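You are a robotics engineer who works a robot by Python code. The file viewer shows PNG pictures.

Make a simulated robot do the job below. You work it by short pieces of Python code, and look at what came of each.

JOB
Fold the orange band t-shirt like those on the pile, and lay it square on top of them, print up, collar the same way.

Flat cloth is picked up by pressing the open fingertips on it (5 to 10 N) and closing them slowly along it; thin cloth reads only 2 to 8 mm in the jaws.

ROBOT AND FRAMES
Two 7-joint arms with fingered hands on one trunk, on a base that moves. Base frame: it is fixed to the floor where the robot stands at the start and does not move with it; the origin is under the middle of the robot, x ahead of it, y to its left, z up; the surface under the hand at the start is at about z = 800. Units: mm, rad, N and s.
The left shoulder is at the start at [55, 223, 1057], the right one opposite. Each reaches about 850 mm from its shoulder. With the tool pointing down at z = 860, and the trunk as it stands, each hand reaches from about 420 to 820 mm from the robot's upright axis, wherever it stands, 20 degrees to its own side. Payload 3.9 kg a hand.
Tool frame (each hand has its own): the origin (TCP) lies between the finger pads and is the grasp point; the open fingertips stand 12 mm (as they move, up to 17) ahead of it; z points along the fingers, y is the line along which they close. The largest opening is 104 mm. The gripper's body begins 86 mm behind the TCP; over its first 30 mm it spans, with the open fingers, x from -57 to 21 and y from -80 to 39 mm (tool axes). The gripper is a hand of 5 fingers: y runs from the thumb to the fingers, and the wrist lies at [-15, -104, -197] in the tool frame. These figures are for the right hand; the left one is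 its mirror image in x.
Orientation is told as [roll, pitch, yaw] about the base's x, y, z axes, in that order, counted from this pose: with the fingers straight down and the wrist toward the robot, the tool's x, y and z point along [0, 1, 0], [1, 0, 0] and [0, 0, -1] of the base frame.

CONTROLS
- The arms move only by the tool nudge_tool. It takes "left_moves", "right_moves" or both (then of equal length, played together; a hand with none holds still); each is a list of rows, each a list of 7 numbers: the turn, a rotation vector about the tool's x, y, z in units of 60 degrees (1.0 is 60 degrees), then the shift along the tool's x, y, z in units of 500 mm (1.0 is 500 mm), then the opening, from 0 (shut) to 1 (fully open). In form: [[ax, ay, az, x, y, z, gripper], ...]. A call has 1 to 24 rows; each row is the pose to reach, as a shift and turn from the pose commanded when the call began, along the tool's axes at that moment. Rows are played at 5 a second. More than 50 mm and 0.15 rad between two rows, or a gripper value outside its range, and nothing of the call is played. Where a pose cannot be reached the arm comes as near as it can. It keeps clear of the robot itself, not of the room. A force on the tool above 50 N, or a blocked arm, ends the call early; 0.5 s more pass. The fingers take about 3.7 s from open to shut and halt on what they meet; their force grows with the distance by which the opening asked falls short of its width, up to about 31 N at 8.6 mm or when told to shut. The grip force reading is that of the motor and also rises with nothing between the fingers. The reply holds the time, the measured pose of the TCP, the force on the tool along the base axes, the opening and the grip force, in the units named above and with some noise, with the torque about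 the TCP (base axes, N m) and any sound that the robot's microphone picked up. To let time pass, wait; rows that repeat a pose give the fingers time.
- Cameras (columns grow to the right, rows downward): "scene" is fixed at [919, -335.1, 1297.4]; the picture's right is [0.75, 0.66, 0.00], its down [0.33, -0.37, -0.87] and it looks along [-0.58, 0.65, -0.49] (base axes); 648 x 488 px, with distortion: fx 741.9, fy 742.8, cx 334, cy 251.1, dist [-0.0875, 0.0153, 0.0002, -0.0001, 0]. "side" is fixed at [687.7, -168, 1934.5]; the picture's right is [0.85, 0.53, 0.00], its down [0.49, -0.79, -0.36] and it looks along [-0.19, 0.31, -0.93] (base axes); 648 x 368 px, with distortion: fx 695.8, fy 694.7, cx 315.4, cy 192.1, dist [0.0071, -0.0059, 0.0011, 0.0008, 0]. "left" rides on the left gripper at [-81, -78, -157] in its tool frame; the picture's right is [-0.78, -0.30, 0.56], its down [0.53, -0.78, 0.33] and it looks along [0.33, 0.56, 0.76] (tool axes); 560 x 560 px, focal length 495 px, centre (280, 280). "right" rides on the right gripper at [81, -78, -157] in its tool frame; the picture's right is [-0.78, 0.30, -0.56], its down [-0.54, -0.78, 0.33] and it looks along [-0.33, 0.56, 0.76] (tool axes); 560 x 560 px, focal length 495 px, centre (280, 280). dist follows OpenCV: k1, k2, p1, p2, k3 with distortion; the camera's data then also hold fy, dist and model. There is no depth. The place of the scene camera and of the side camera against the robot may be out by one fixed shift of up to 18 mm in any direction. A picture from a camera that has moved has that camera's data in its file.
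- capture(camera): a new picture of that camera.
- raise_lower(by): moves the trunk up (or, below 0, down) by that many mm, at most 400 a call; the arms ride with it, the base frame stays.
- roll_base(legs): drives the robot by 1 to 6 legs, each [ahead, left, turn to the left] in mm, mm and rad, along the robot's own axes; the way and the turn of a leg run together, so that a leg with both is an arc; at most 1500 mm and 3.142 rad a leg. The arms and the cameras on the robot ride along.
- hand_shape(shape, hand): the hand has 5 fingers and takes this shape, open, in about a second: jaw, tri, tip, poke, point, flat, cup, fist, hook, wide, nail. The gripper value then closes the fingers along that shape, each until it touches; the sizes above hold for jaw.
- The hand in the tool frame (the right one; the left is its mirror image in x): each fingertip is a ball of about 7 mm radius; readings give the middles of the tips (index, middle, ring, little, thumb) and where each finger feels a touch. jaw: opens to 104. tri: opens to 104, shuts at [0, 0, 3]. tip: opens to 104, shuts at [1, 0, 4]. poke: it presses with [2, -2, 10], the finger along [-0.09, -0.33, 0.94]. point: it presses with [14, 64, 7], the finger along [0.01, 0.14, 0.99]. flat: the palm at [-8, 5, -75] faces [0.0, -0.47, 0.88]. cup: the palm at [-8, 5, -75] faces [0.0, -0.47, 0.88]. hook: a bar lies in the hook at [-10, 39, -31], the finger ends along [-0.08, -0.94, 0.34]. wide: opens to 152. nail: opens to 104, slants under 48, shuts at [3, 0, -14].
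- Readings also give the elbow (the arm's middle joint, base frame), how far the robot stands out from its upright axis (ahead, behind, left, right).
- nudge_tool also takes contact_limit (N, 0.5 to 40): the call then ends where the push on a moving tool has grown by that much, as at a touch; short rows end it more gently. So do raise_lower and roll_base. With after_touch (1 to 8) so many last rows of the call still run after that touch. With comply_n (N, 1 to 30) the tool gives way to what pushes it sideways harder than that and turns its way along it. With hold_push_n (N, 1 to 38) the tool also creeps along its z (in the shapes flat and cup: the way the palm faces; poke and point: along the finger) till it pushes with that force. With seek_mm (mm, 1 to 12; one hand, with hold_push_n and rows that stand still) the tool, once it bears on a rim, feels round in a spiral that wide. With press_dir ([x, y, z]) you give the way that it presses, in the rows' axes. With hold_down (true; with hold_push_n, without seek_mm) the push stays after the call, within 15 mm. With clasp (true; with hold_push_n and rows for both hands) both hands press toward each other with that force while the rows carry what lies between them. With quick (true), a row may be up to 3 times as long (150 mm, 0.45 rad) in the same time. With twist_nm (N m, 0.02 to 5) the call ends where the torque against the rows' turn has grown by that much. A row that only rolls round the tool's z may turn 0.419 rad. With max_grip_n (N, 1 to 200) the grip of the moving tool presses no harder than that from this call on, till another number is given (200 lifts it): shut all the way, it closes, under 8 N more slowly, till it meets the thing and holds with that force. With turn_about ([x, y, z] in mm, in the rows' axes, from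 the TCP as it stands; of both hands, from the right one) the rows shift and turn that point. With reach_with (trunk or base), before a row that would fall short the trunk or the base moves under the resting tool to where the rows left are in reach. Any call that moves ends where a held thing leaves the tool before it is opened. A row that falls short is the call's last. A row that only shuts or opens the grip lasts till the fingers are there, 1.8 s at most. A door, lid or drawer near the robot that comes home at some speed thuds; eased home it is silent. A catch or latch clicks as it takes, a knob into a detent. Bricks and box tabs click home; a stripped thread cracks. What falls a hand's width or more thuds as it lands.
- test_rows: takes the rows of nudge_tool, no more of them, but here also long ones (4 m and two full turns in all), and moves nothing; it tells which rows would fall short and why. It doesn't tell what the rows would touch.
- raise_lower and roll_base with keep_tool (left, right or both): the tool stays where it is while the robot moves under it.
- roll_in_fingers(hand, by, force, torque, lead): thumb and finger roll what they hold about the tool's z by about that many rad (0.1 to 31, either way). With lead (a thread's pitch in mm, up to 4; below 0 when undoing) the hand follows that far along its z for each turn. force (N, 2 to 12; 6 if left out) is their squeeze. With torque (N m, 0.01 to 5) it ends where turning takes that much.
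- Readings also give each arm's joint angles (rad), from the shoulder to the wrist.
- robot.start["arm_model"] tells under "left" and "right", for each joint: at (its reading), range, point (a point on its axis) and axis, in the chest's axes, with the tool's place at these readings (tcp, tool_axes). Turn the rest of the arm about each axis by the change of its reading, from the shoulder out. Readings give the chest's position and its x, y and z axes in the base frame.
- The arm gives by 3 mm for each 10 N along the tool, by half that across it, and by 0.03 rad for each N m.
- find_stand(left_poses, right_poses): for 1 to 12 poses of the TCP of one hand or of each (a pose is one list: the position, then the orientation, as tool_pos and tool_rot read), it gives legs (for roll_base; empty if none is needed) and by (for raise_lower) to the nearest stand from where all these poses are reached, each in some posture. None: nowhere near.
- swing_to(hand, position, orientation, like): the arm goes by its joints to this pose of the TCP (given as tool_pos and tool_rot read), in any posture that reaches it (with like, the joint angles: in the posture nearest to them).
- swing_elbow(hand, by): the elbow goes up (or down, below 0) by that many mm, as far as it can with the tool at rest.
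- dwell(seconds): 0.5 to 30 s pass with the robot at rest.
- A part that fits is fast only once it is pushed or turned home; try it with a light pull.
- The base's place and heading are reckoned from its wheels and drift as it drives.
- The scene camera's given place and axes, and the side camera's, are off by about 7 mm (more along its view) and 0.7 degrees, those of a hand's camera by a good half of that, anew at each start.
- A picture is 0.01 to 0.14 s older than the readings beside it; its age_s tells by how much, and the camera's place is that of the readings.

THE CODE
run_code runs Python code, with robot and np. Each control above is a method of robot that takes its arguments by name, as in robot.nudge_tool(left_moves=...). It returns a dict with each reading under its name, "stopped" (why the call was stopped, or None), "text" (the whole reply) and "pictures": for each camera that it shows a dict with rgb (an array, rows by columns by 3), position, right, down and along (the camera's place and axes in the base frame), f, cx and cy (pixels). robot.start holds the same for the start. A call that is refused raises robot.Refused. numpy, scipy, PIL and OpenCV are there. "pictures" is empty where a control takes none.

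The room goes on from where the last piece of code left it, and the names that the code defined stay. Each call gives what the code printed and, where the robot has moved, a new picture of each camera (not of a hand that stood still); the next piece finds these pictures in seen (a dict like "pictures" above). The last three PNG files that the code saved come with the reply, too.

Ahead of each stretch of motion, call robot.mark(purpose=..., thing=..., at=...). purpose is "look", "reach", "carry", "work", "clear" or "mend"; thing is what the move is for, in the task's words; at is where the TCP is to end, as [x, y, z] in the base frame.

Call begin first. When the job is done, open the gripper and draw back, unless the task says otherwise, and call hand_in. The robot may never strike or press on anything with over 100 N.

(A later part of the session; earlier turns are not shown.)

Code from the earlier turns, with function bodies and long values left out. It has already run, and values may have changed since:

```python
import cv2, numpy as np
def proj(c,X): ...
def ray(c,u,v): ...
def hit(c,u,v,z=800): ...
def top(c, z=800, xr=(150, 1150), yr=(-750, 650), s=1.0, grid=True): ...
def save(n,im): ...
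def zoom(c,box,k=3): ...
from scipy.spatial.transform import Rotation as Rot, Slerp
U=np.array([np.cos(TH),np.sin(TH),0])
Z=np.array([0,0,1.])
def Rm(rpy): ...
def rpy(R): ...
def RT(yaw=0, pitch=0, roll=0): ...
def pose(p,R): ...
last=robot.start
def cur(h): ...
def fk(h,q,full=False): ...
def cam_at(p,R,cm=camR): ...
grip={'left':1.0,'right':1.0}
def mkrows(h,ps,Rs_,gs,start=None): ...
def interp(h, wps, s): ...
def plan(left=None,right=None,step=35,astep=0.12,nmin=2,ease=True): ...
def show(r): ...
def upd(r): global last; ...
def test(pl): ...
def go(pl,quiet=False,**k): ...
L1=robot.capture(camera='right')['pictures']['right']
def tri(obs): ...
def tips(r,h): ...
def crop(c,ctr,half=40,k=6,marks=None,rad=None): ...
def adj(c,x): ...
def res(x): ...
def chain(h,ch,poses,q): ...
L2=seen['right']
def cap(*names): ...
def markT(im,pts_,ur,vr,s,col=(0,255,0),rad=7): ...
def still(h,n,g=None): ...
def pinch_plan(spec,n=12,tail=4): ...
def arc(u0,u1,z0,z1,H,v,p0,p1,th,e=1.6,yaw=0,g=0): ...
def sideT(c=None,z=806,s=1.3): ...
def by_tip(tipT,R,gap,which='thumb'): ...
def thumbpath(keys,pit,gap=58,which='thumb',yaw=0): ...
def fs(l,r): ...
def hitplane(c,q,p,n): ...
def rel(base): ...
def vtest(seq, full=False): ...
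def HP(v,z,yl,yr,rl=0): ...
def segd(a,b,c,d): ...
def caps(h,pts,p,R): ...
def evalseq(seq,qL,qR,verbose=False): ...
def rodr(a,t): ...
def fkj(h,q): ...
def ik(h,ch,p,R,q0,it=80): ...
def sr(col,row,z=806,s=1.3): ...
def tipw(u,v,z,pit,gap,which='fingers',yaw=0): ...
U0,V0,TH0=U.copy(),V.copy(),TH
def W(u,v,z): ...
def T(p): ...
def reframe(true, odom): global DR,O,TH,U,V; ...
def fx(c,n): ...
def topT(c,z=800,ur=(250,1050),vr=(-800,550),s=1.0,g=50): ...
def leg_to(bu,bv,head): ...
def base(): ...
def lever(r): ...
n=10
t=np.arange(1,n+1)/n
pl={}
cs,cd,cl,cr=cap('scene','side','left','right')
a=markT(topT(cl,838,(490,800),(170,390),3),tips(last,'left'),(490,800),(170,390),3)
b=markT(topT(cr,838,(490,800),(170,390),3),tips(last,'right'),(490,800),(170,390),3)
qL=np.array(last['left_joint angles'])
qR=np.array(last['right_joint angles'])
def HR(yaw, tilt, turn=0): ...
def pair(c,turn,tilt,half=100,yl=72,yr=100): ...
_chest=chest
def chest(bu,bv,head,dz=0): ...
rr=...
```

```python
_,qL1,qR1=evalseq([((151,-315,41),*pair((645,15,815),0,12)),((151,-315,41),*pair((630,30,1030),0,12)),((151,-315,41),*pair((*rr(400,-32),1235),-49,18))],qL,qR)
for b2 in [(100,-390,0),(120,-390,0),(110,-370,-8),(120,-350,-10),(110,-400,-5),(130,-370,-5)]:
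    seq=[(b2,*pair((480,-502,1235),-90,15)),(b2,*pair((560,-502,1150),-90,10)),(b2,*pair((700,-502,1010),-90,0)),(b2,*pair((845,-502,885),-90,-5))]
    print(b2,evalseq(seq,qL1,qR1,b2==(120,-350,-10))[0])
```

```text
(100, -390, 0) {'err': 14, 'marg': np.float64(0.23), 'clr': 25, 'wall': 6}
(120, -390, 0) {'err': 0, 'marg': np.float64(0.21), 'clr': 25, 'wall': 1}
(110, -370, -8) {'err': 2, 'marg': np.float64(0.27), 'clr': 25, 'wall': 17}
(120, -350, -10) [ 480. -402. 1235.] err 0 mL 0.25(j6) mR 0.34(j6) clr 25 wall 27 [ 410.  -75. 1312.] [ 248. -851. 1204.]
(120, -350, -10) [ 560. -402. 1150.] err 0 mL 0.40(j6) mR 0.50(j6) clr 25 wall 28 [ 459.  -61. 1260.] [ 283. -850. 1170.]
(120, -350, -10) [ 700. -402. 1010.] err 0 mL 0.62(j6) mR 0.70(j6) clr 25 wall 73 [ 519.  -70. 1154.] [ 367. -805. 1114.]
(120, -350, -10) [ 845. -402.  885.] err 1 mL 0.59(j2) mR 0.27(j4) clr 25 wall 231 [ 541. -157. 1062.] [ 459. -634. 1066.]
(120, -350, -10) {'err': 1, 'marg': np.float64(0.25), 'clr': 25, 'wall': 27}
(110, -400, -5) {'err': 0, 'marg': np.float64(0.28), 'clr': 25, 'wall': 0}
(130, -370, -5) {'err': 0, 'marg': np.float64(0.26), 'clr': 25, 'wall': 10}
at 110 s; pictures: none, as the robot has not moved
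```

```python
robot.mark(purpose='reach',thing='folded orange band t-shirt, at its crease',at=[float(a) for a in W(745,15,816)])
pl=plan(left=[(W(555,297,880),RT(62,0,7),42/104),(W(546,205,895),HR(72,11),34/104)],right=[(W(747,304,880),RT(90,0,7),42/104),(W(746,205,895),HR(100,11),34/104)],step=25)
test(pl);r=go(pl,quiet=True)
HEMS=cap('scene','side','left','right')
b=base();lg=leg_to(b[0],b[1]-190,b[2]);lg[2]=0.0
r=upd(robot.roll_base(legs=[lg]));show(r);print(base())
cs,cd,cl,cr=cap('scene','side','left','right')
a=markT(topT(cl,812,(470,810),(-70,150),2.8),tips(last,'left'),(470,810),(-70,150),2.8)
b=markT(topT(cr,812,(470,810),(-70,150),2.8),tips(last,'right'),(470,810),(-70,150),2.8)
save('z1.png',np.hstack([a,b]));save('z2.png',sideT(cd,812))
```

```text
7 rows: every row is in reach
left fingertips at the last pose, as now bent (base frame): [[493.0, 338.0, 896.0], [476.0, 340.0, 897.0], [460.0, 341.0, 902.0], [445.0, 342.0, 915.0], [480.0, 275.0, 885.0]]
right fingertips at the last pose, as now bent (base frame): [[663.0, 373.0, 897.0], [679.0, 379.0, 898.0], [695.0, 384.0, 902.0], [708.0, 390.0, 915.0], [692.0, 315.0, 886.0]]
t 115.5 stopped None
left uvz [547.5  14.3 894.4] rot [  3.5 -10.3  82.8] F [-0.2, -0.4, -1.0] gap 32.5 ff 0.1 elbow [ 292.   95. 1136.] q [1.986, 0.049, -1.799, 1.676, 1.131, -1.822, 2.087]
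right uvz [748.2  13.2 895.3] rot [ -1.9 -10.8 111.4] F [0.2, 0.2, 0.2] gap 32.2 ff 0.1 elbow [ 662. -399. 1029.] q [1.611, 0.616, -1.3, 1.168, 1.82, -0.983, -0.621]
base [195.9, -283.6, 0.901] chest [209.2, -268.5, 1063.9] [-180.0, 211.0]
(np.float64(148.8), np.float64(-317.1), np.float64(40.4))
at 116 s; pictures: scene, right, left, side, z1.png, z2.png
```

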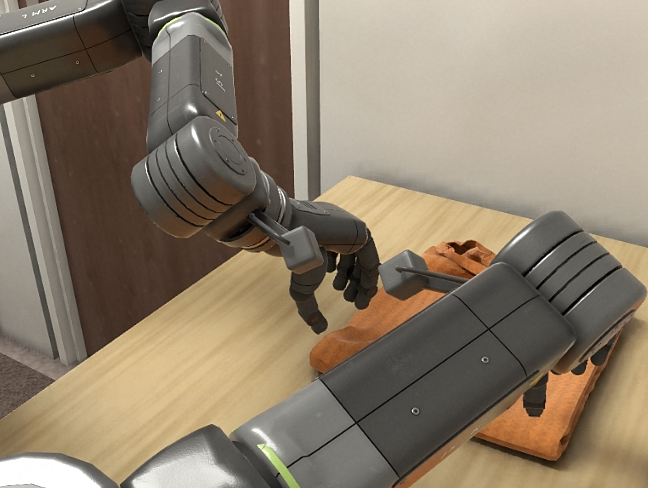

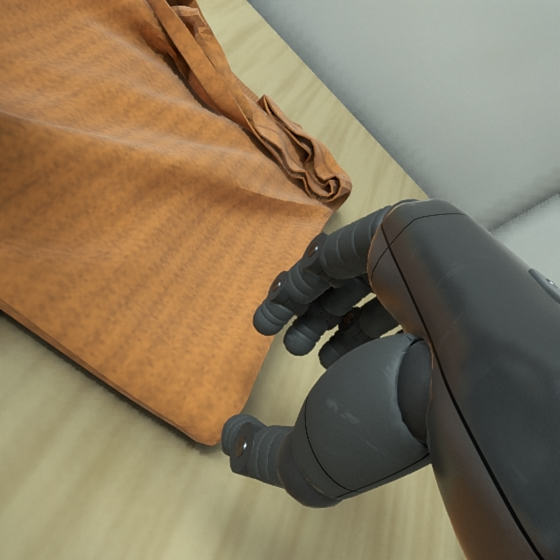

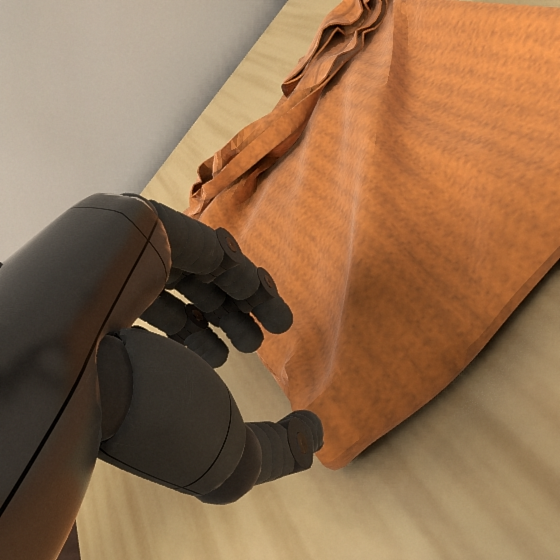

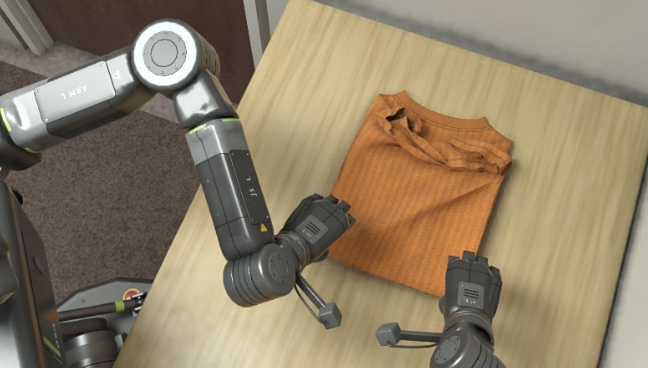

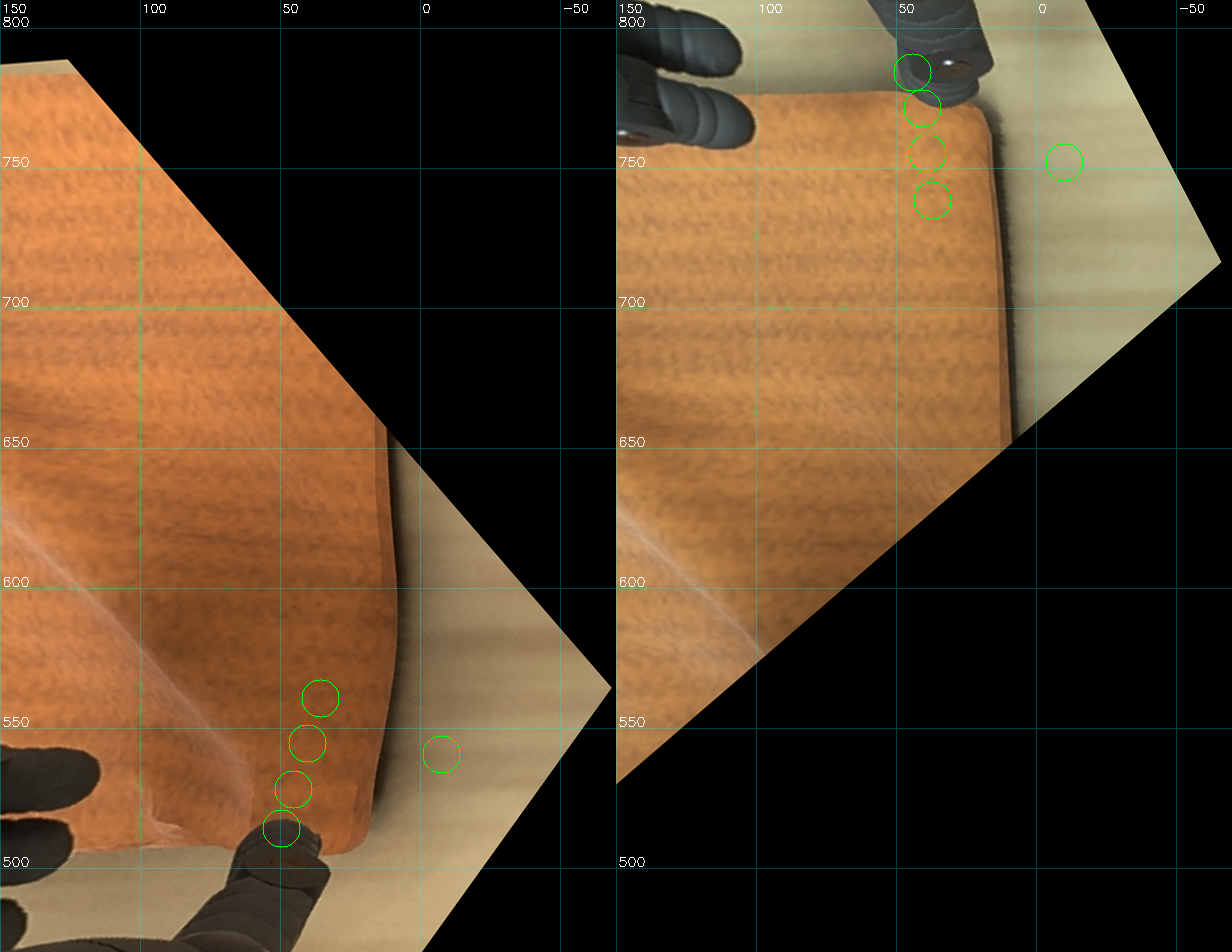

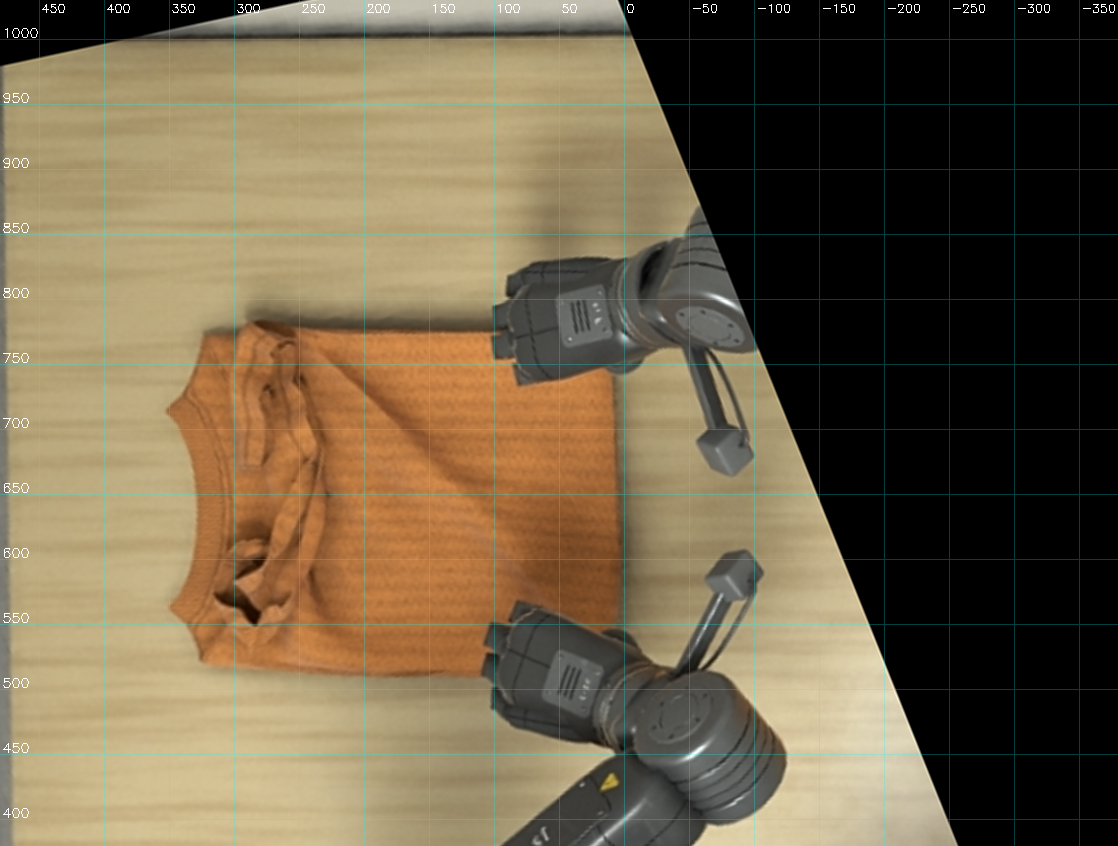

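```python
pl=plan(left=[(W(543,23,850),HR(72,12),33/104),(W(543,24,825),HR(72,12),33/104)],right=[(W(739,23,850),HR(100,12),33/104),(W(739,24,825),HR(100,12),33/104)],step=16)
test(pl);r=go(pl,quiet=True)
r=go({h:still(h,7) for h in ('left','right')},hold_push_n=8)
lev=lever(r)
for h in ('left','right'): print([T(a).round(1).tolist() for a in tips(last,h)])
cl,cr=cap('left','right')
save('z1.png',np.hstack([zoom(cl,(180,240,460,520),2.6),zoom(cr,(90,240,370,520),2.6)]))
```

```text
6 rows: every row is in reach
left fingertips at the last pose, as now bent (base frame): [[525.0, 152.0, 826.0], [508.0, 154.0, 827.0], [491.0, 155.0, 832.0], [477.0, 156.0, 845.0], [513.0, 106.0, 817.0]]
right fingertips at the last pose, as now bent (base frame): [[694.0, 187.0, 825.0], [710.0, 193.0, 827.0], [726.0, 198.0, 831.0], [738.0, 204.0, 844.0], [717.0, 144.0, 817.0]]
t 120.1 stopped None
left uvz [543.7  26.3 816.5] rot [  3.5 -11.2  82.8] F [-0.2, -2.1, 7.4] gap 34.8 ff 0.1 elbow [ 298.   99. 1091.] q [1.859, 0.045, -1.92, 1.67, 1.004, -1.749, 2.169]
right uvz [738.8  26.  818. ] rot [ -2.2 -11.4 111.3] F [1.1, -2.3, 8.2] gap 32.5 ff 0.1 elbow [ 655. -392.  988.] q [1.468, 0.578, -1.295, 1.143, 1.775, -0.86, -0.681]
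base [195.9, -283.9, 0.901] chest [208.5, -269.6, 1063.5] [-180.0, 211.0]
left [-0.2 -2.1  7.4] [-0.04  0.    0.  ] lever y -5.3 x -0.6 [[-5.8, 23.9, 4.1], [11.7, 23.3, 2.8], [25.8, 22.6, -1.3], [43.6, 25.7, -11.5], [-0.6, -24.0, 2.8]]
right [ 1.1 -2.3  8.2] [-0.19  0.01  0.05] lever y -20.7 x 9.4 [[5.9, 23.5, 4.4], [-11.3, 23.1, 3.3], [-27.6, 23.6, -0.2], [-41.4, 25.7, -11.9], [0.5, -24.5, 2.6]]
[[556.7, 47.6, 816.8], [539.8, 52.1, 819.0], [526.2, 54.9, 823.7], [510.2, 61.1, 835.3], [536.8, 4.3, 809.1]]
[[729.0, 48.6, 818.1], [746.0, 50.8, 819.8], [761.9, 53.3, 823.9], [775.2, 55.3, 836.3], [742.5, 2.8, 810.6]]
at 122 s; pictures: scene, right, left, side, z1.png
```

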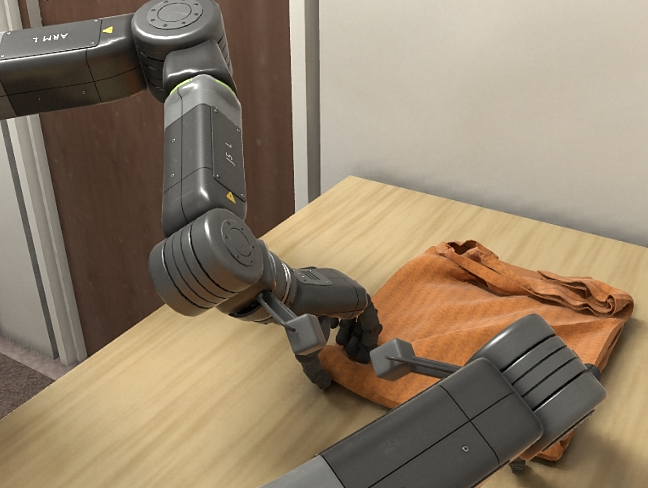

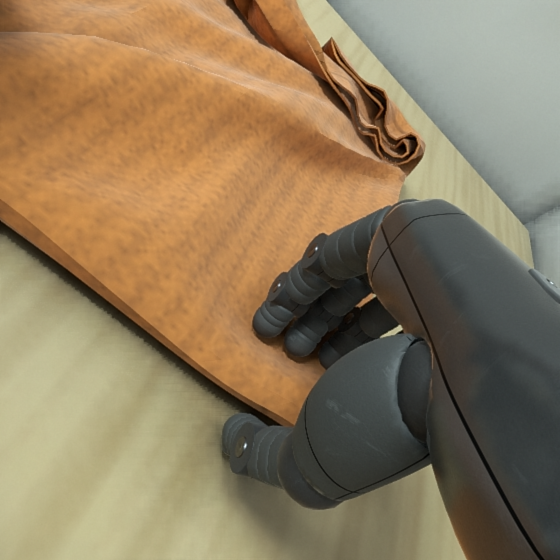

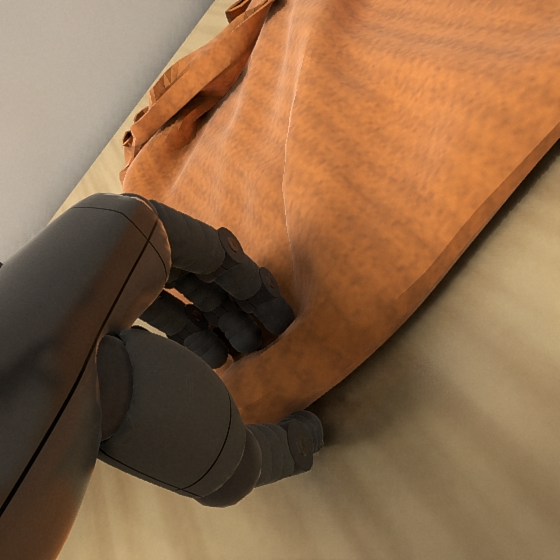

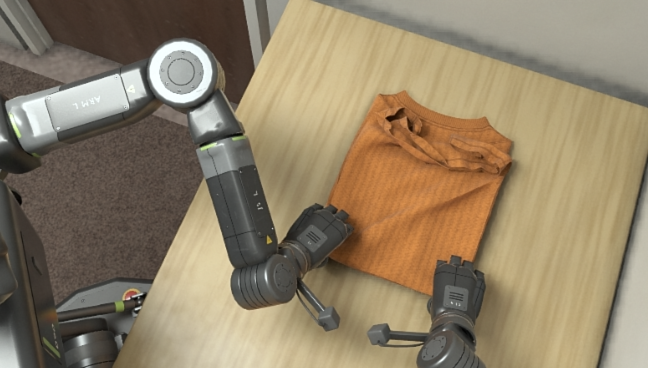

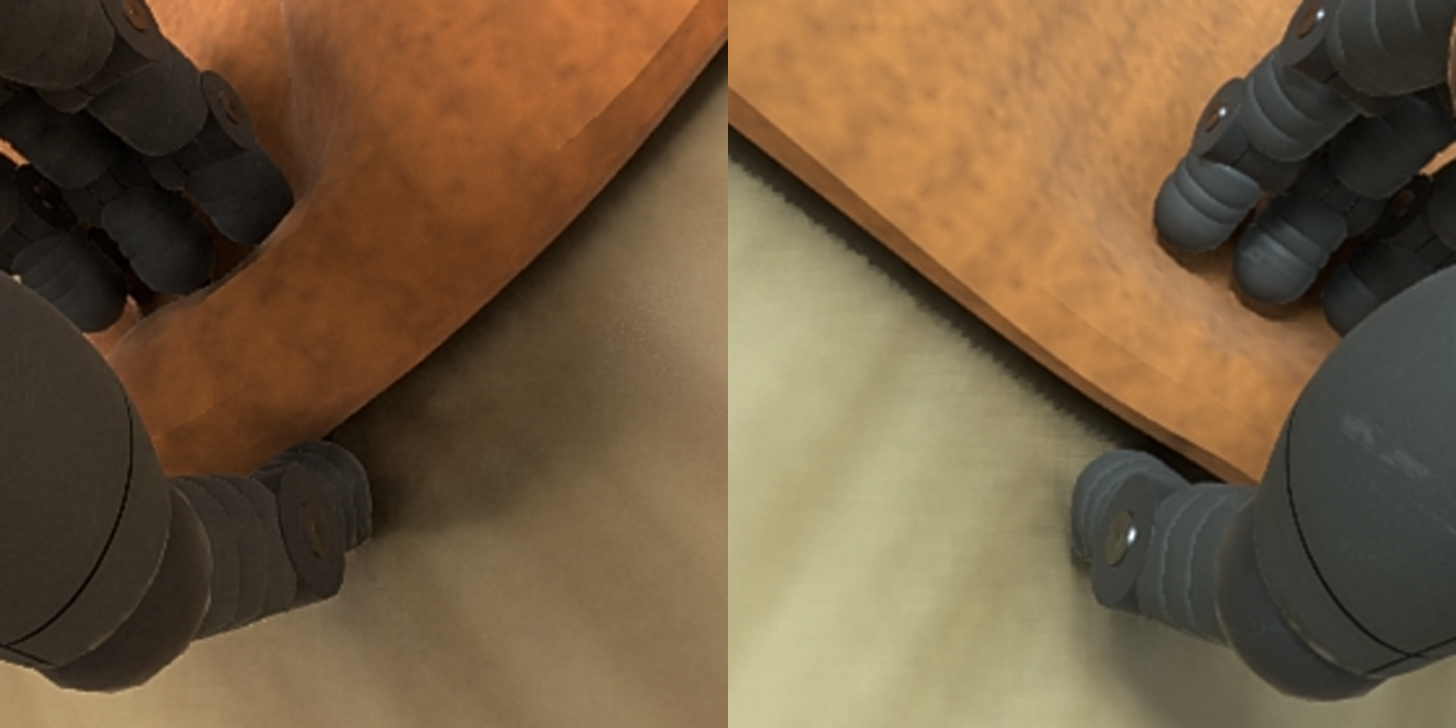

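```python
n=9;t=np.r_[np.arange(1,n+1)/n,np.ones(6)]
pl={}
for h,yaw,dzf in (('left',72,9.0),('right',100,7.6)):
    p,R=cur(h);f=p+R@np.array([0,23.5,3.])
    g=33*(1-t);ge=np.maximum(g,12)
    Rs_=np.array([HR(yaw,np.degrees(np.arcsin(dzf/(a+14)))) for a in ge])
    ps=np.array([f-R_@np.array([0,a/2+7,3.]) for R_,a in zip(Rs_,ge)])
    pl[h]=(ps,Rs_,g/104)
test(pl)
robot.mark(purpose='work',thing='folded orange band t-shirt, pinch its crease',at=[float(a) for a in pl['right'][0][-1]])
r=go(pl,hold_push_n=7,max_grip_n=15)
lev=lever(r)
for h in ('left','right'): print([T(a).round(1).tolist() for a in tips(last,h)])
cl,cr=cap('left','right')
save('z1.png',np.hstack([zoom(cl,(180,240,460,520),2.6),zoom(cr,(90,240,370,520),2.6)]))
```

```text
15 rows: every row is in reach
left fingertips at the last pose, as now bent (base frame): [[525.0, 164.0, 816.0], [509.0, 166.0, 818.0], [492.0, 166.0, 824.0], [478.0, 165.0, 837.0], [513.0, 120.0, 802.0]]
right fingertips at the last pose, as now bent (base frame): [[690.0, 198.0, 818.0], [705.0, 205.0, 819.0], [722.0, 210.0, 823.0], [735.0, 213.0, 836.0], [713.0, 157.0, 805.0]]
t 129.7 stopped None
left uvz [546.4  37.6 813.4] rot [  6.5 -19.7  82.4] F [0.9, -2.2, 6.3] gap 11.9 ff 14.9 elbow [ 312.   82. 1088.] q [1.854, -0.024, -1.995, 1.632, 0.934, -1.822, 2.192]
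right uvz [736.   38.2 816. ] rot [ -3.3 -17.5 112.2] F [-0.8, -1.0, 7.4] gap 9.6 ff 14.6 elbow [ 651. -396.  971.] q [1.401, 0.581, -1.232, 1.155, 1.813, -0.78, -0.77]
base [195.9, -283.9, 0.901] chest [208.5, -269.5, 1063.5] [-180.0, 211.0]
left [ 0.9 -2.2  6.3] [ 0.28 -0.04  0.  ] lever y 42.3 x -2.1 [[-5.9, 12.7, 3.5], [10.0, 13.0, 3.7], [27.0, 9.3, 0.3], [43.5, 8.9, -11.7], [-2.3, -5.5, 0.9]]
right [-0.8 -1.   7.4] [0.05 0.03 0.08] lever y 7.4 x 1.3 [[5.5, 10.4, 4.3], [-10.9, 11.1, 3.5], [-27.8, 8.2, 0.9], [-42.0, 7.8, -12.6], [3.4, -7.7, 1.5]]
[[555.9, 48.4, 813.8], [540.8, 53.3, 815.4], [523.5, 53.7, 819.1], [507.6, 53.8, 832.0], [546.9, 32.3, 810.5]]
[[728.7, 48.3, 814.7], [744.7, 51.5, 816.6], [761.9, 50.9, 819.1], [775.9, 48.9, 832.7], [734.1, 30.8, 812.1]]
at 130 s; pictures: scene, right, left, side, z1.png
```

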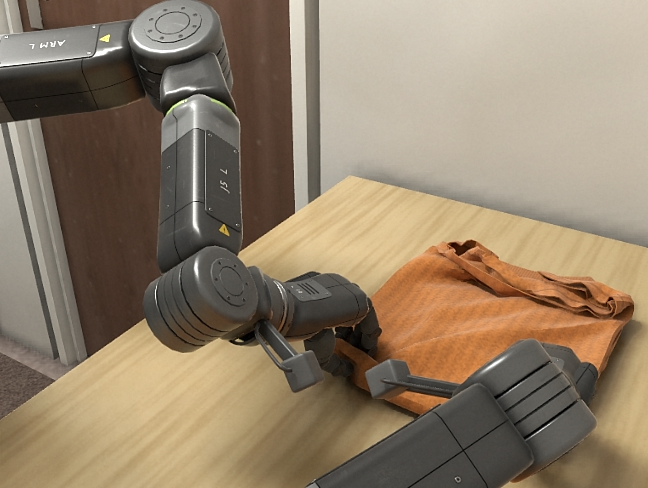

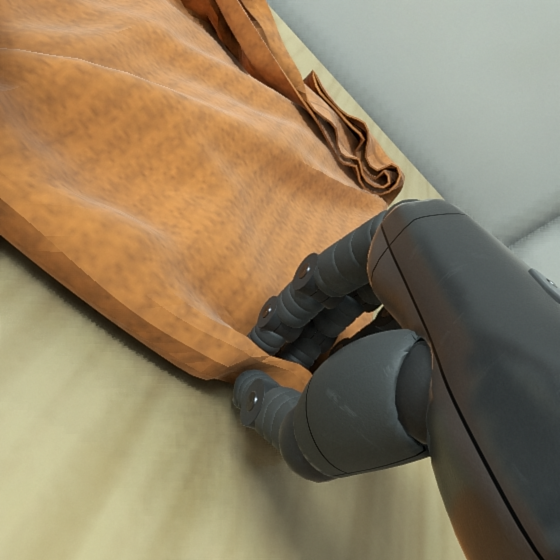

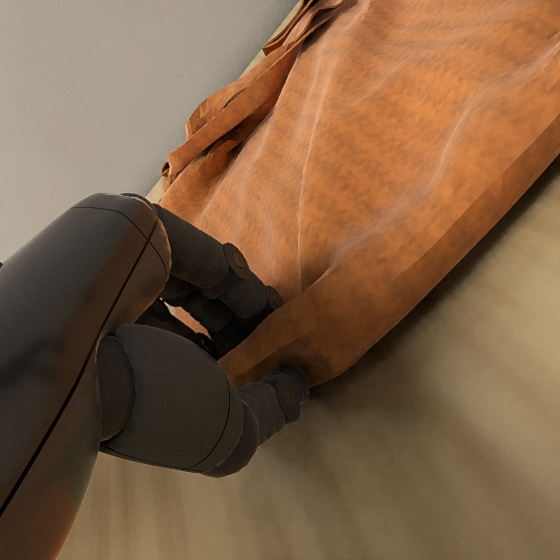

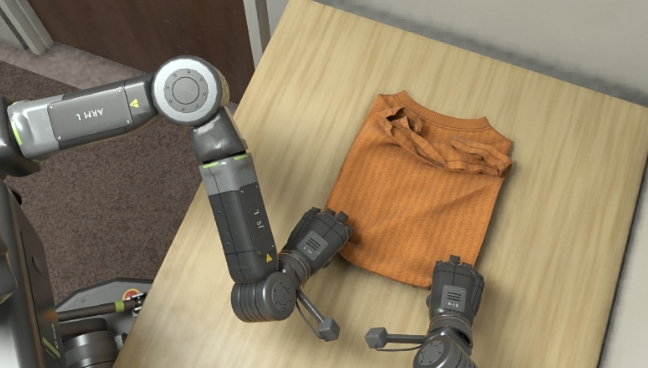

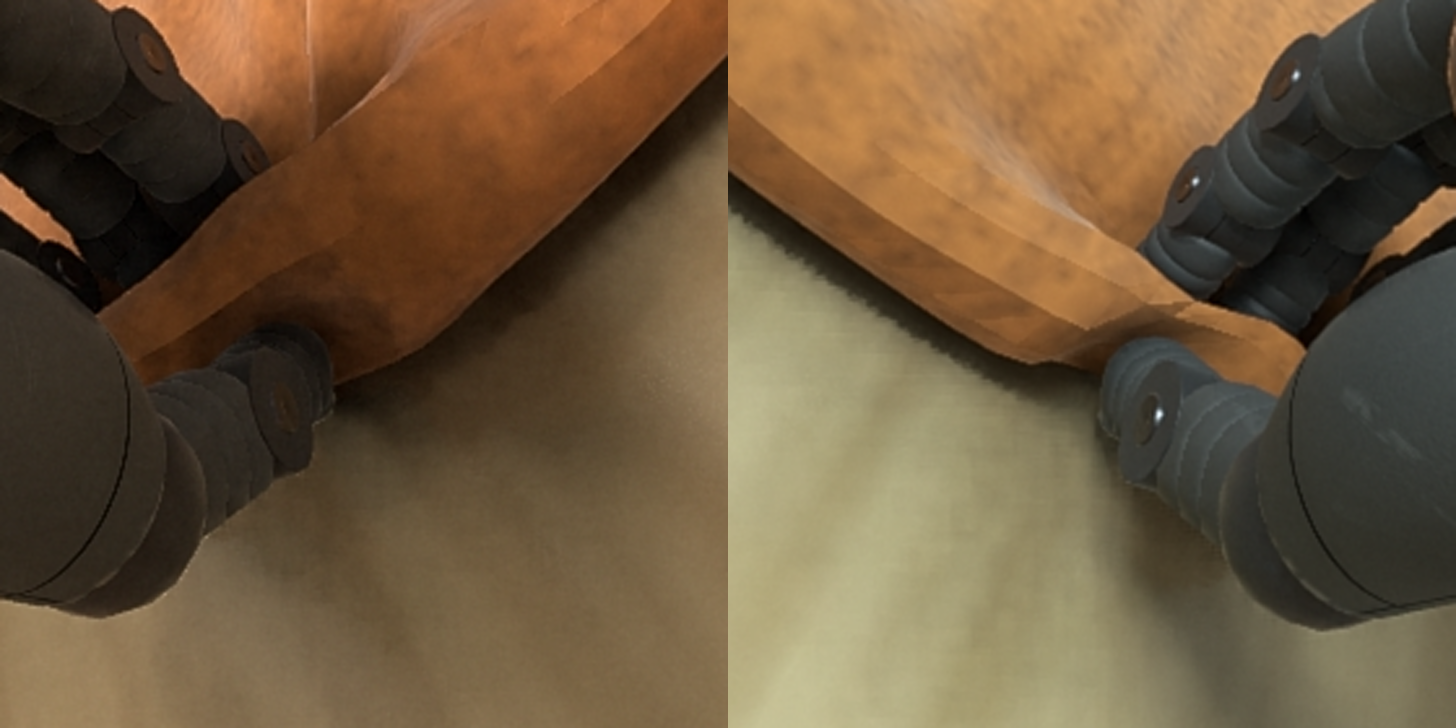

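```python
for h in grip: grip[h]=0
def pp(keys,step=25,astep=0.1):
    L=[];Rr=[]
    for c,turn,tilt,half in keys:
        l,r_=pair(c,turn,tilt,half);L.append((*l,0));Rr.append((*r_,0))
    return plan(left=L,right=Rr,step=step,astep=astep)
robot.mark(purpose='carry',thing='folded orange band t-shirt, onto the pile',at=[float(a) for a in W(845,-600,885)])
pl=pp([((641,42,850),0,18,95),((640,72,980),0,16,97),((625,72,1120),-3,15,98),((590,45,1230),-12,16,98)],step=24)
test(pl);r=go(pl)
cs,cd=cap('scene','side')
```

```text
22 rows: every row is in reach
left fingertips at the last pose, as now bent (base frame): [[471.0, 172.0, 1225.0], [455.0, 177.0, 1226.0], [439.0, 178.0, 1230.0], [424.0, 179.0, 1244.0], [461.0, 155.0, 1223.0]]
right fingertips at the last pose, as now bent (base frame): [[650.0, 168.0, 1225.0], [667.0, 173.0, 1227.0], [684.0, 171.0, 1229.0], [698.0, 169.0, 1242.0], [656.0, 151.0, 1223.0]]
t 135.2 stopped None
left uvz [ 496.    66.8 1225.8] rot [  5.1 -14.9  70.4] F [0.4, -0.3, -2.2] gap 10.1 ff 14.9 elbow [ 168.   77. 1298.] q [2.576, 0.257, -1.611, 1.44, 1.433, -1.822, 1.323]
right uvz [ 687.8   26.5 1226.5] rot [ -2.5 -15.3  99.4] F [0.2, 0.1, -0.6] gap 6.4 ff 15.1 elbow [ 618. -355. 1203.] q [2.199, 0.401, -1.239, 0.942, 1.77, -1.325, -0.168]
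base [195.9, -283.9, 0.901] chest [208.7, -268.5, 1064.3] [-180.0, 211.0]
at 137 s; pictures: scene, right, left, side
```

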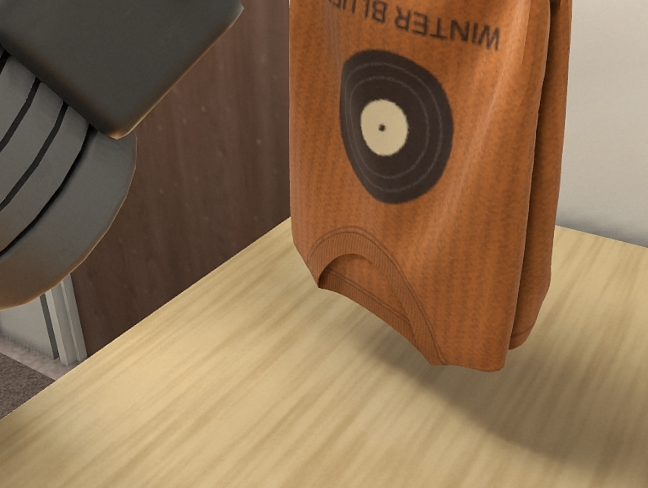

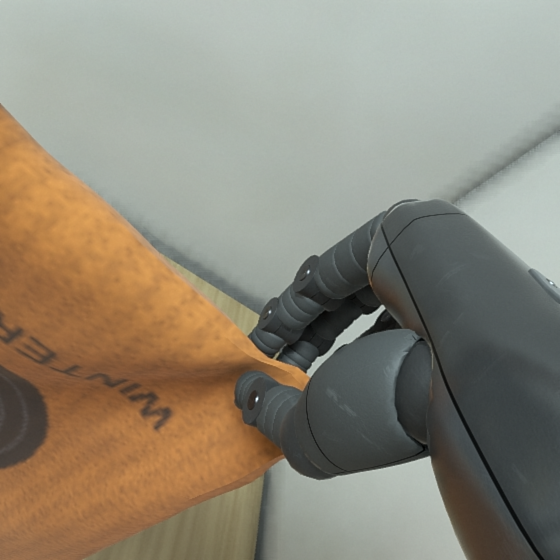

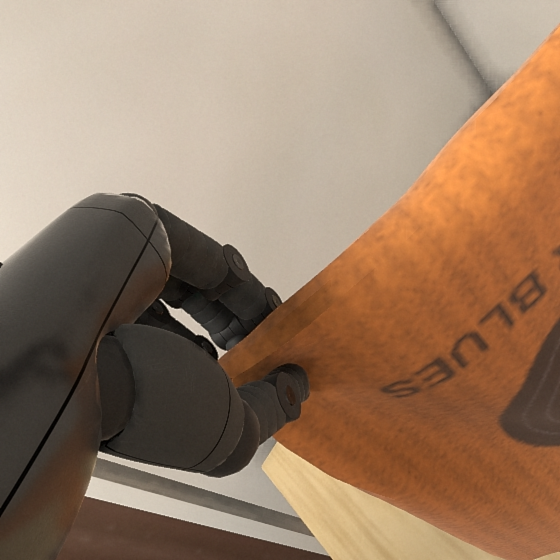

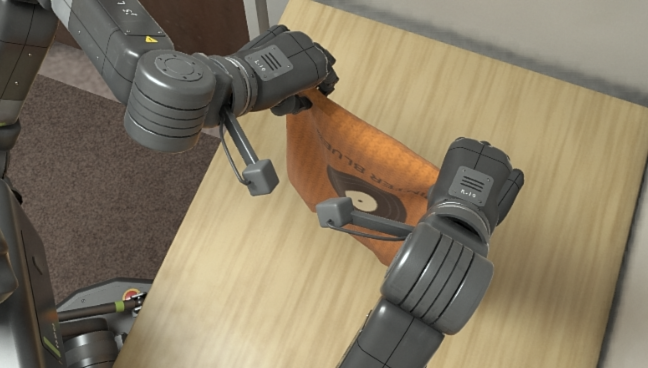

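```python
pL,pR=cur('left')[0],cur('right')[0];d=(pR-pL);d[2]=0;d/=np.linalg.norm(d);nn=np.cross(Z,d)
SC=fx(cs,'scene')
for nm,q in [('tipL',(318,287)),('tipR',(432,365)),('cornerR',(502,371)),('cornerL',(293,240)),('hem',(510,349)),('disc',(383,128))]:
    print(nm,[(round(float((X-(pL+pR)/2)@d)),round(float(X[2]))) for X in [hitplane(SC,q,pL+nn*o,nn) for o in (-15,0,15,45)]])
save('z1.png',np.hstack([zoom(cs,(260,0,620,420),2.2),zoom(cd,(260,60,470,300),924/240)[:924]]))
b=base();print(b)
qL=np.array(last['left_joint angles']);qR=np.array(last['right_joint angles'])
b2=(125,-335,-10)
def to_b(c,turn,bfrom,bto):
    a=np.radians(bto[2]-bfrom[2]);x,y=c[0]-bfrom[0],c[1]-bfrom[1]
    return (bto[0]+x*np.cos(a)-y*np.sin(a),bto[1]+x*np.sin(a)+y*np.cos(a),c[2]),turn+bto[2]-bfrom[2]
c1,turn1=to_b((480,-502,1232),-90,b2,b);print(c1,turn1)
print(evalseq([(b,*pair(c1,turn1,15,98)),(b2,*pair((480,-502,1232),-90,15,98))],qL,qR,True)[0])
pl=pp([(c1,turn1,15,98)],step=18,astep=0.06);test(pl)
```

```text
tipL [(-90, 883), (-106, 870), (-120, 857), (-149, 830)]
tipR [(58, 861), (48, 847), (37, 833), (18, 805)]
cornerR [(130, 893), (122, 880), (114, 867), (99, 841)]
cornerL [(-125, 925), (-142, 913), (-158, 901), (-189, 878)]
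hem [(134, 919), (127, 906), (118, 894), (104, 870)]
disc [(-11, 1076), (-24, 1069), (-36, 1062), (-60, 1048)]
(np.float64(148.8), np.float64(-317.4), np.float64(40.4))
(np.float64(503.7612279043417), np.float64(-150.31760510262598), 1232) -39.6
(np.float64(148.8), np.float64(-317.4), np.float64(40.4)) [ 428.  -88. 1232.] err 0 mL 0.25(j6) mR 0.34(j6) clr 21 wall 329 [ 134.   71. 1316.] [ 616. -549. 1197.]
(125, -335, -10) [ 480. -404. 1232.] err 0 mL 0.25(j6) mR 0.33(j6) clr 21 wall 35 [ 414.  -76. 1316.] [ 245. -843. 1196.]
{'err': 0, 'marg': np.float64(0.25), 'clr': 21, 'wall': 35}
18 rows: every row is in reach
left fingertips at the last pose, as now bent (base frame): [[439.0, 1.0, 1231.0], [427.0, 13.0, 1232.0], [411.0, 20.0, 1236.0], [400.0, 29.0, 1249.0], [423.0, -10.0, 1229.0]]
right fingertips at the last pose, as now bent (base frame): [[595.0, -85.0, 1229.0], [611.0, -91.0, 1230.0], [625.0, -102.0, 1233.0], [638.0, -108.0, 1246.0], [593.0, -103.0, 1227.0]]
at 137 s; pictures: scene, side, z1.png
```

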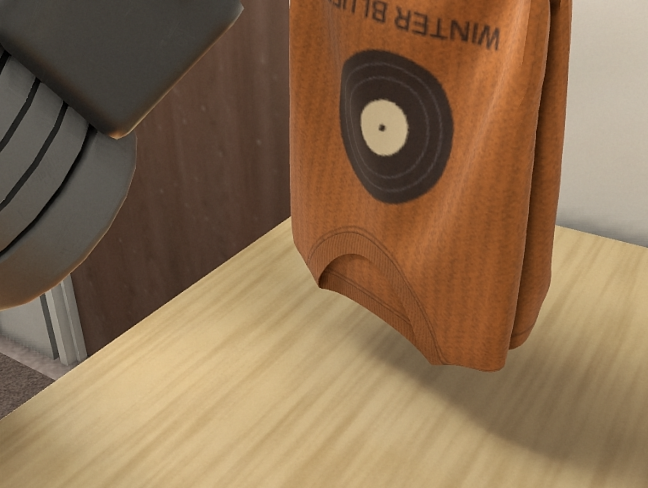

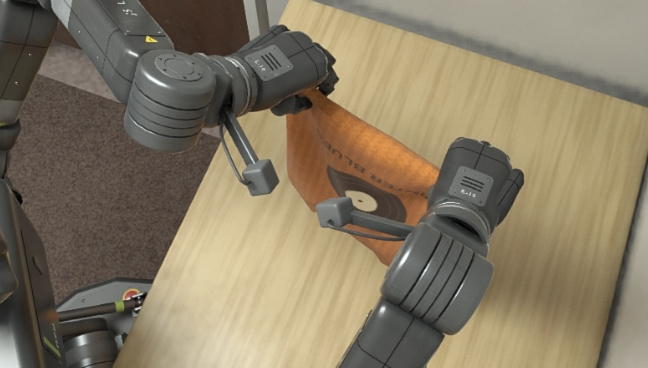

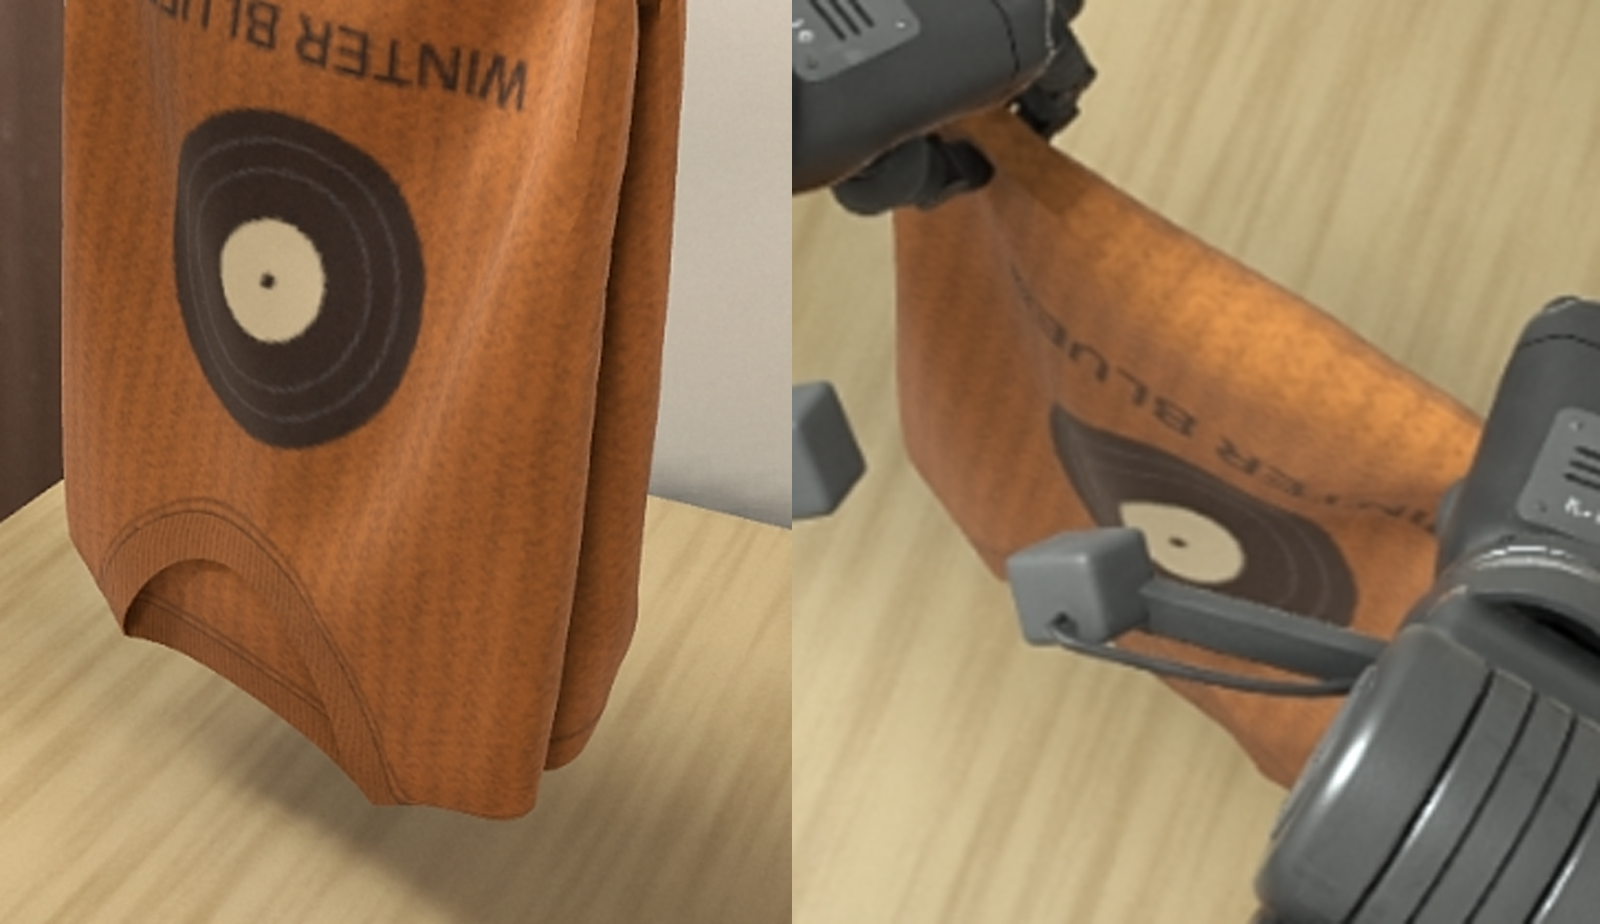

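```python
c1,turn1=to_b((475,-502,1232),-90,b2,b)
pl=pp([(c1,turn1,15,98)],step=18,astep=0.06)
r=go(pl,quiet=True);show(r)
MID=cap('scene','side')
if r['stopped'] is None and min(r['left_finger_gap'],r['right_finger_gap'])>2.5:
    lg=leg_to(*b2);print(lg)
    r=upd(robot.roll_base(legs=[lg]));show(r);print(base(),r['stands out'])
save('z1.png',np.hstack([MID[0]['rgb'],cv2.resize(MID[1]['rgb'],(859,488))]))
```

```text
t 141.5 stopped None
left uvz [ 425.6  -90.4 1232.3] rot [  5.1 -14.1  43.3] F [0.4, -0.4, -1.5] gap 9.9 ff 14.6 elbow [ 135.   70. 1318.] q [2.67, 0.305, -1.323, 1.782, 1.674, -1.77, 1.347]
right uvz [ 575.6 -216.4 1230.8] rot [ -2.6 -15.   71.9] F [0.0, 0.4, -0.7] gap 6.1 ff 15.5 elbow [ 613. -558. 1200.] q [2.498, 0.981, -1.206, 1.948, 1.742, -1.648, 0.738]
base [195.9, -283.9, 0.901] chest [208.3, -269.4, 1064.8] [-180.0, 211.0]
[-28.450206205181765, -11.157892569617179, -0.8791145672644936]
t 145.8 stopped None
left uvz [ 471.9 -415.1 1231.8] rot [  5.1 -14.2  -9.4] F [-0.1, -0.5, -1.6] gap 9.9 ff 15.0 elbow [ 423.  -87. 1318.] q [2.67, 0.304, -1.323, 1.784, 1.674, -1.77, 1.351]
right uvz [ 463.3 -610.3 1230.8] rot [ -2.6 -15.1  19.1] F [0.5, -0.1, -0.4] gap 5.8 ff 14.9 elbow [ 214. -847. 1200.] q [2.498, 0.981, -1.206, 1.948, 1.742, -1.646, 0.738]
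base [178.9, -303.0, -0.017] chest [193.8, -304.2, 1064.8] [-181.0, 210.0]
(np.float64(128.4), np.float64(-332.8), np.float64(-12.2)) [430.0, 420.0, 360.0, 560.0]
at 146 s; pictures: scene, right, left, side, z1.png
```

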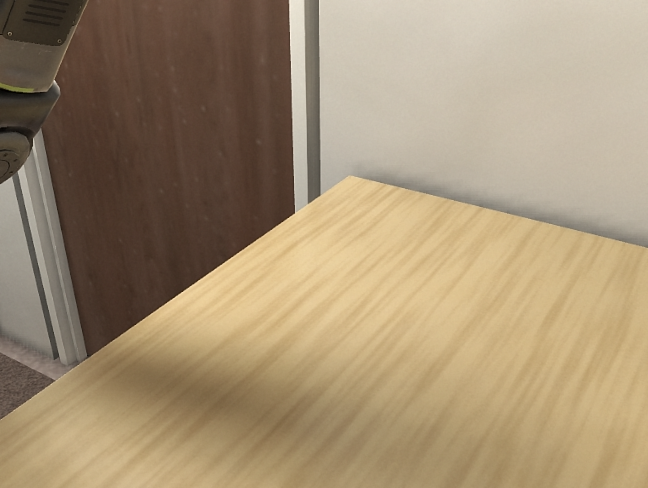

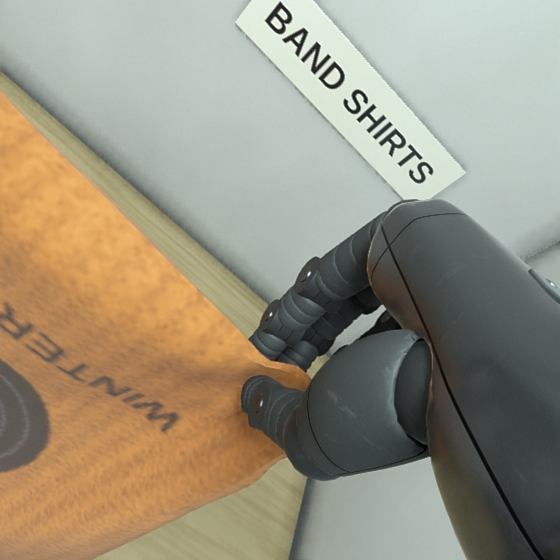

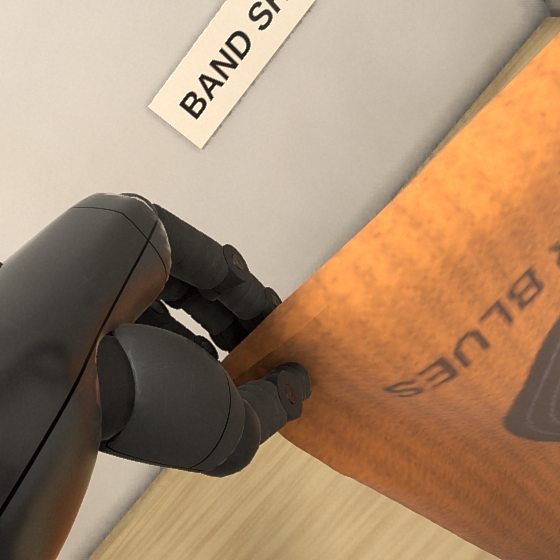

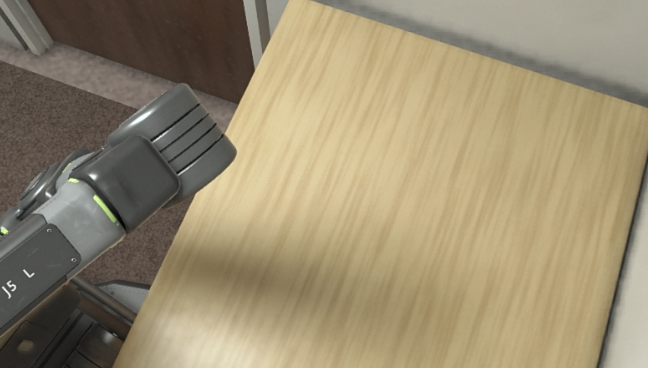

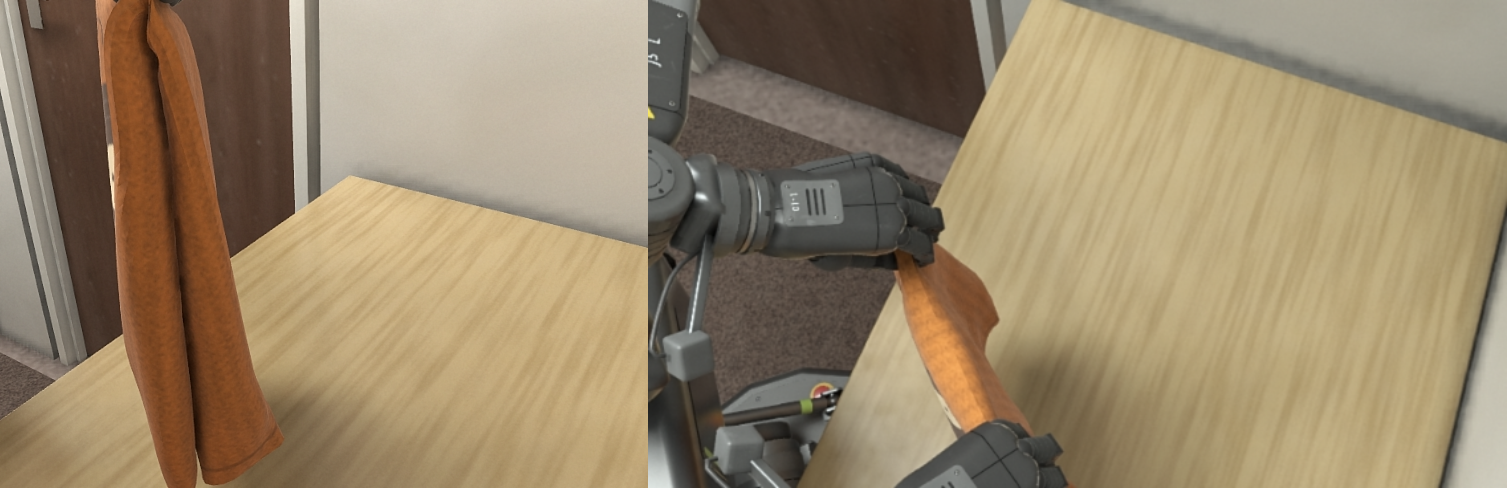

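```python
cl,cr=cap('left','right')
def T0(p): return np.array([p@U0,p@V0,p[2]])
def hp0(c,q,p,n): o,d=ray(c,*q);return T0(o+d*((p-o)@n)/(d@n))
for wu in (1008,):
    print('L1 BL',hp0(L1,(430,7.5),U0*wu,U0).round(),'BR',hp0(L1,(421,193.5),U0*wu,U0).round(),'TR',hp0(L1,(472.5,192),U0*wu,U0).round())
    print('L2 BL',hp0(L2,(426,74),U0*wu,U0).round(),'TL',hp0(L2,(498,70),U0*wu,U0).round())
print('L1 table',[hp0(L1,q,Z*801,Z).round() for q in [(172,5),(225,135),(270,243),(252,350),(222,545)]])
print('L2 table',[hp0(L2,q,Z*801,Z).round() for q in [(176,5),(225,150),(255,345),(219,545)]])
def hpc(c,q,u): return T(hitplane(c,q,W(u,0,0),U))
print('now R BL',hpc(cr,(236,23),1008).round(),'TR',hpc(cr,(465,176),1008).round(),' L TL',hpc(cl,(149,106),1008).round(),'BL',hpc(cl,(202,149),1008).round())
save('z1.png',np.hstack([topT(cl,801,(650,1100),(-1020,-100),1.0),topT(cr,801,(650,1100),(-1020,-300),1.0)]))
save('z2.png',np.hstack([topT(L1,801,(650,1100),(-1020,-300),1.0),topT(L2,801,(650,1100),(-1020,-300),1.0)]))
```

```text
L1 BL [1008. -432. 1118.] BR [1008. -782. 1118.] TR [1008. -782. 1205.]
L2 BL [1008. -419. 1117.] TL [1008. -423. 1206.]
L1 table [array([1004., -385.,  801.]), array([1004., -609.,  801.]), array([1007., -937.,  801.]), array([ 753., -935.,  801.]), array([ 412., -946.,  801.])]
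L2 table [array([1012., -297.,  801.]), array([1022., -530.,  801.]), array([ 872., -892.,  801.]), array([ 514., -939.,  801.])]
now R BL [1008. -457. 1121.] TR [1008. -814. 1202.]  L TL [1008. -453. 1214.] BL [1008. -453. 1125.]
at 148 s; pictures: z1.png, z2.png
```

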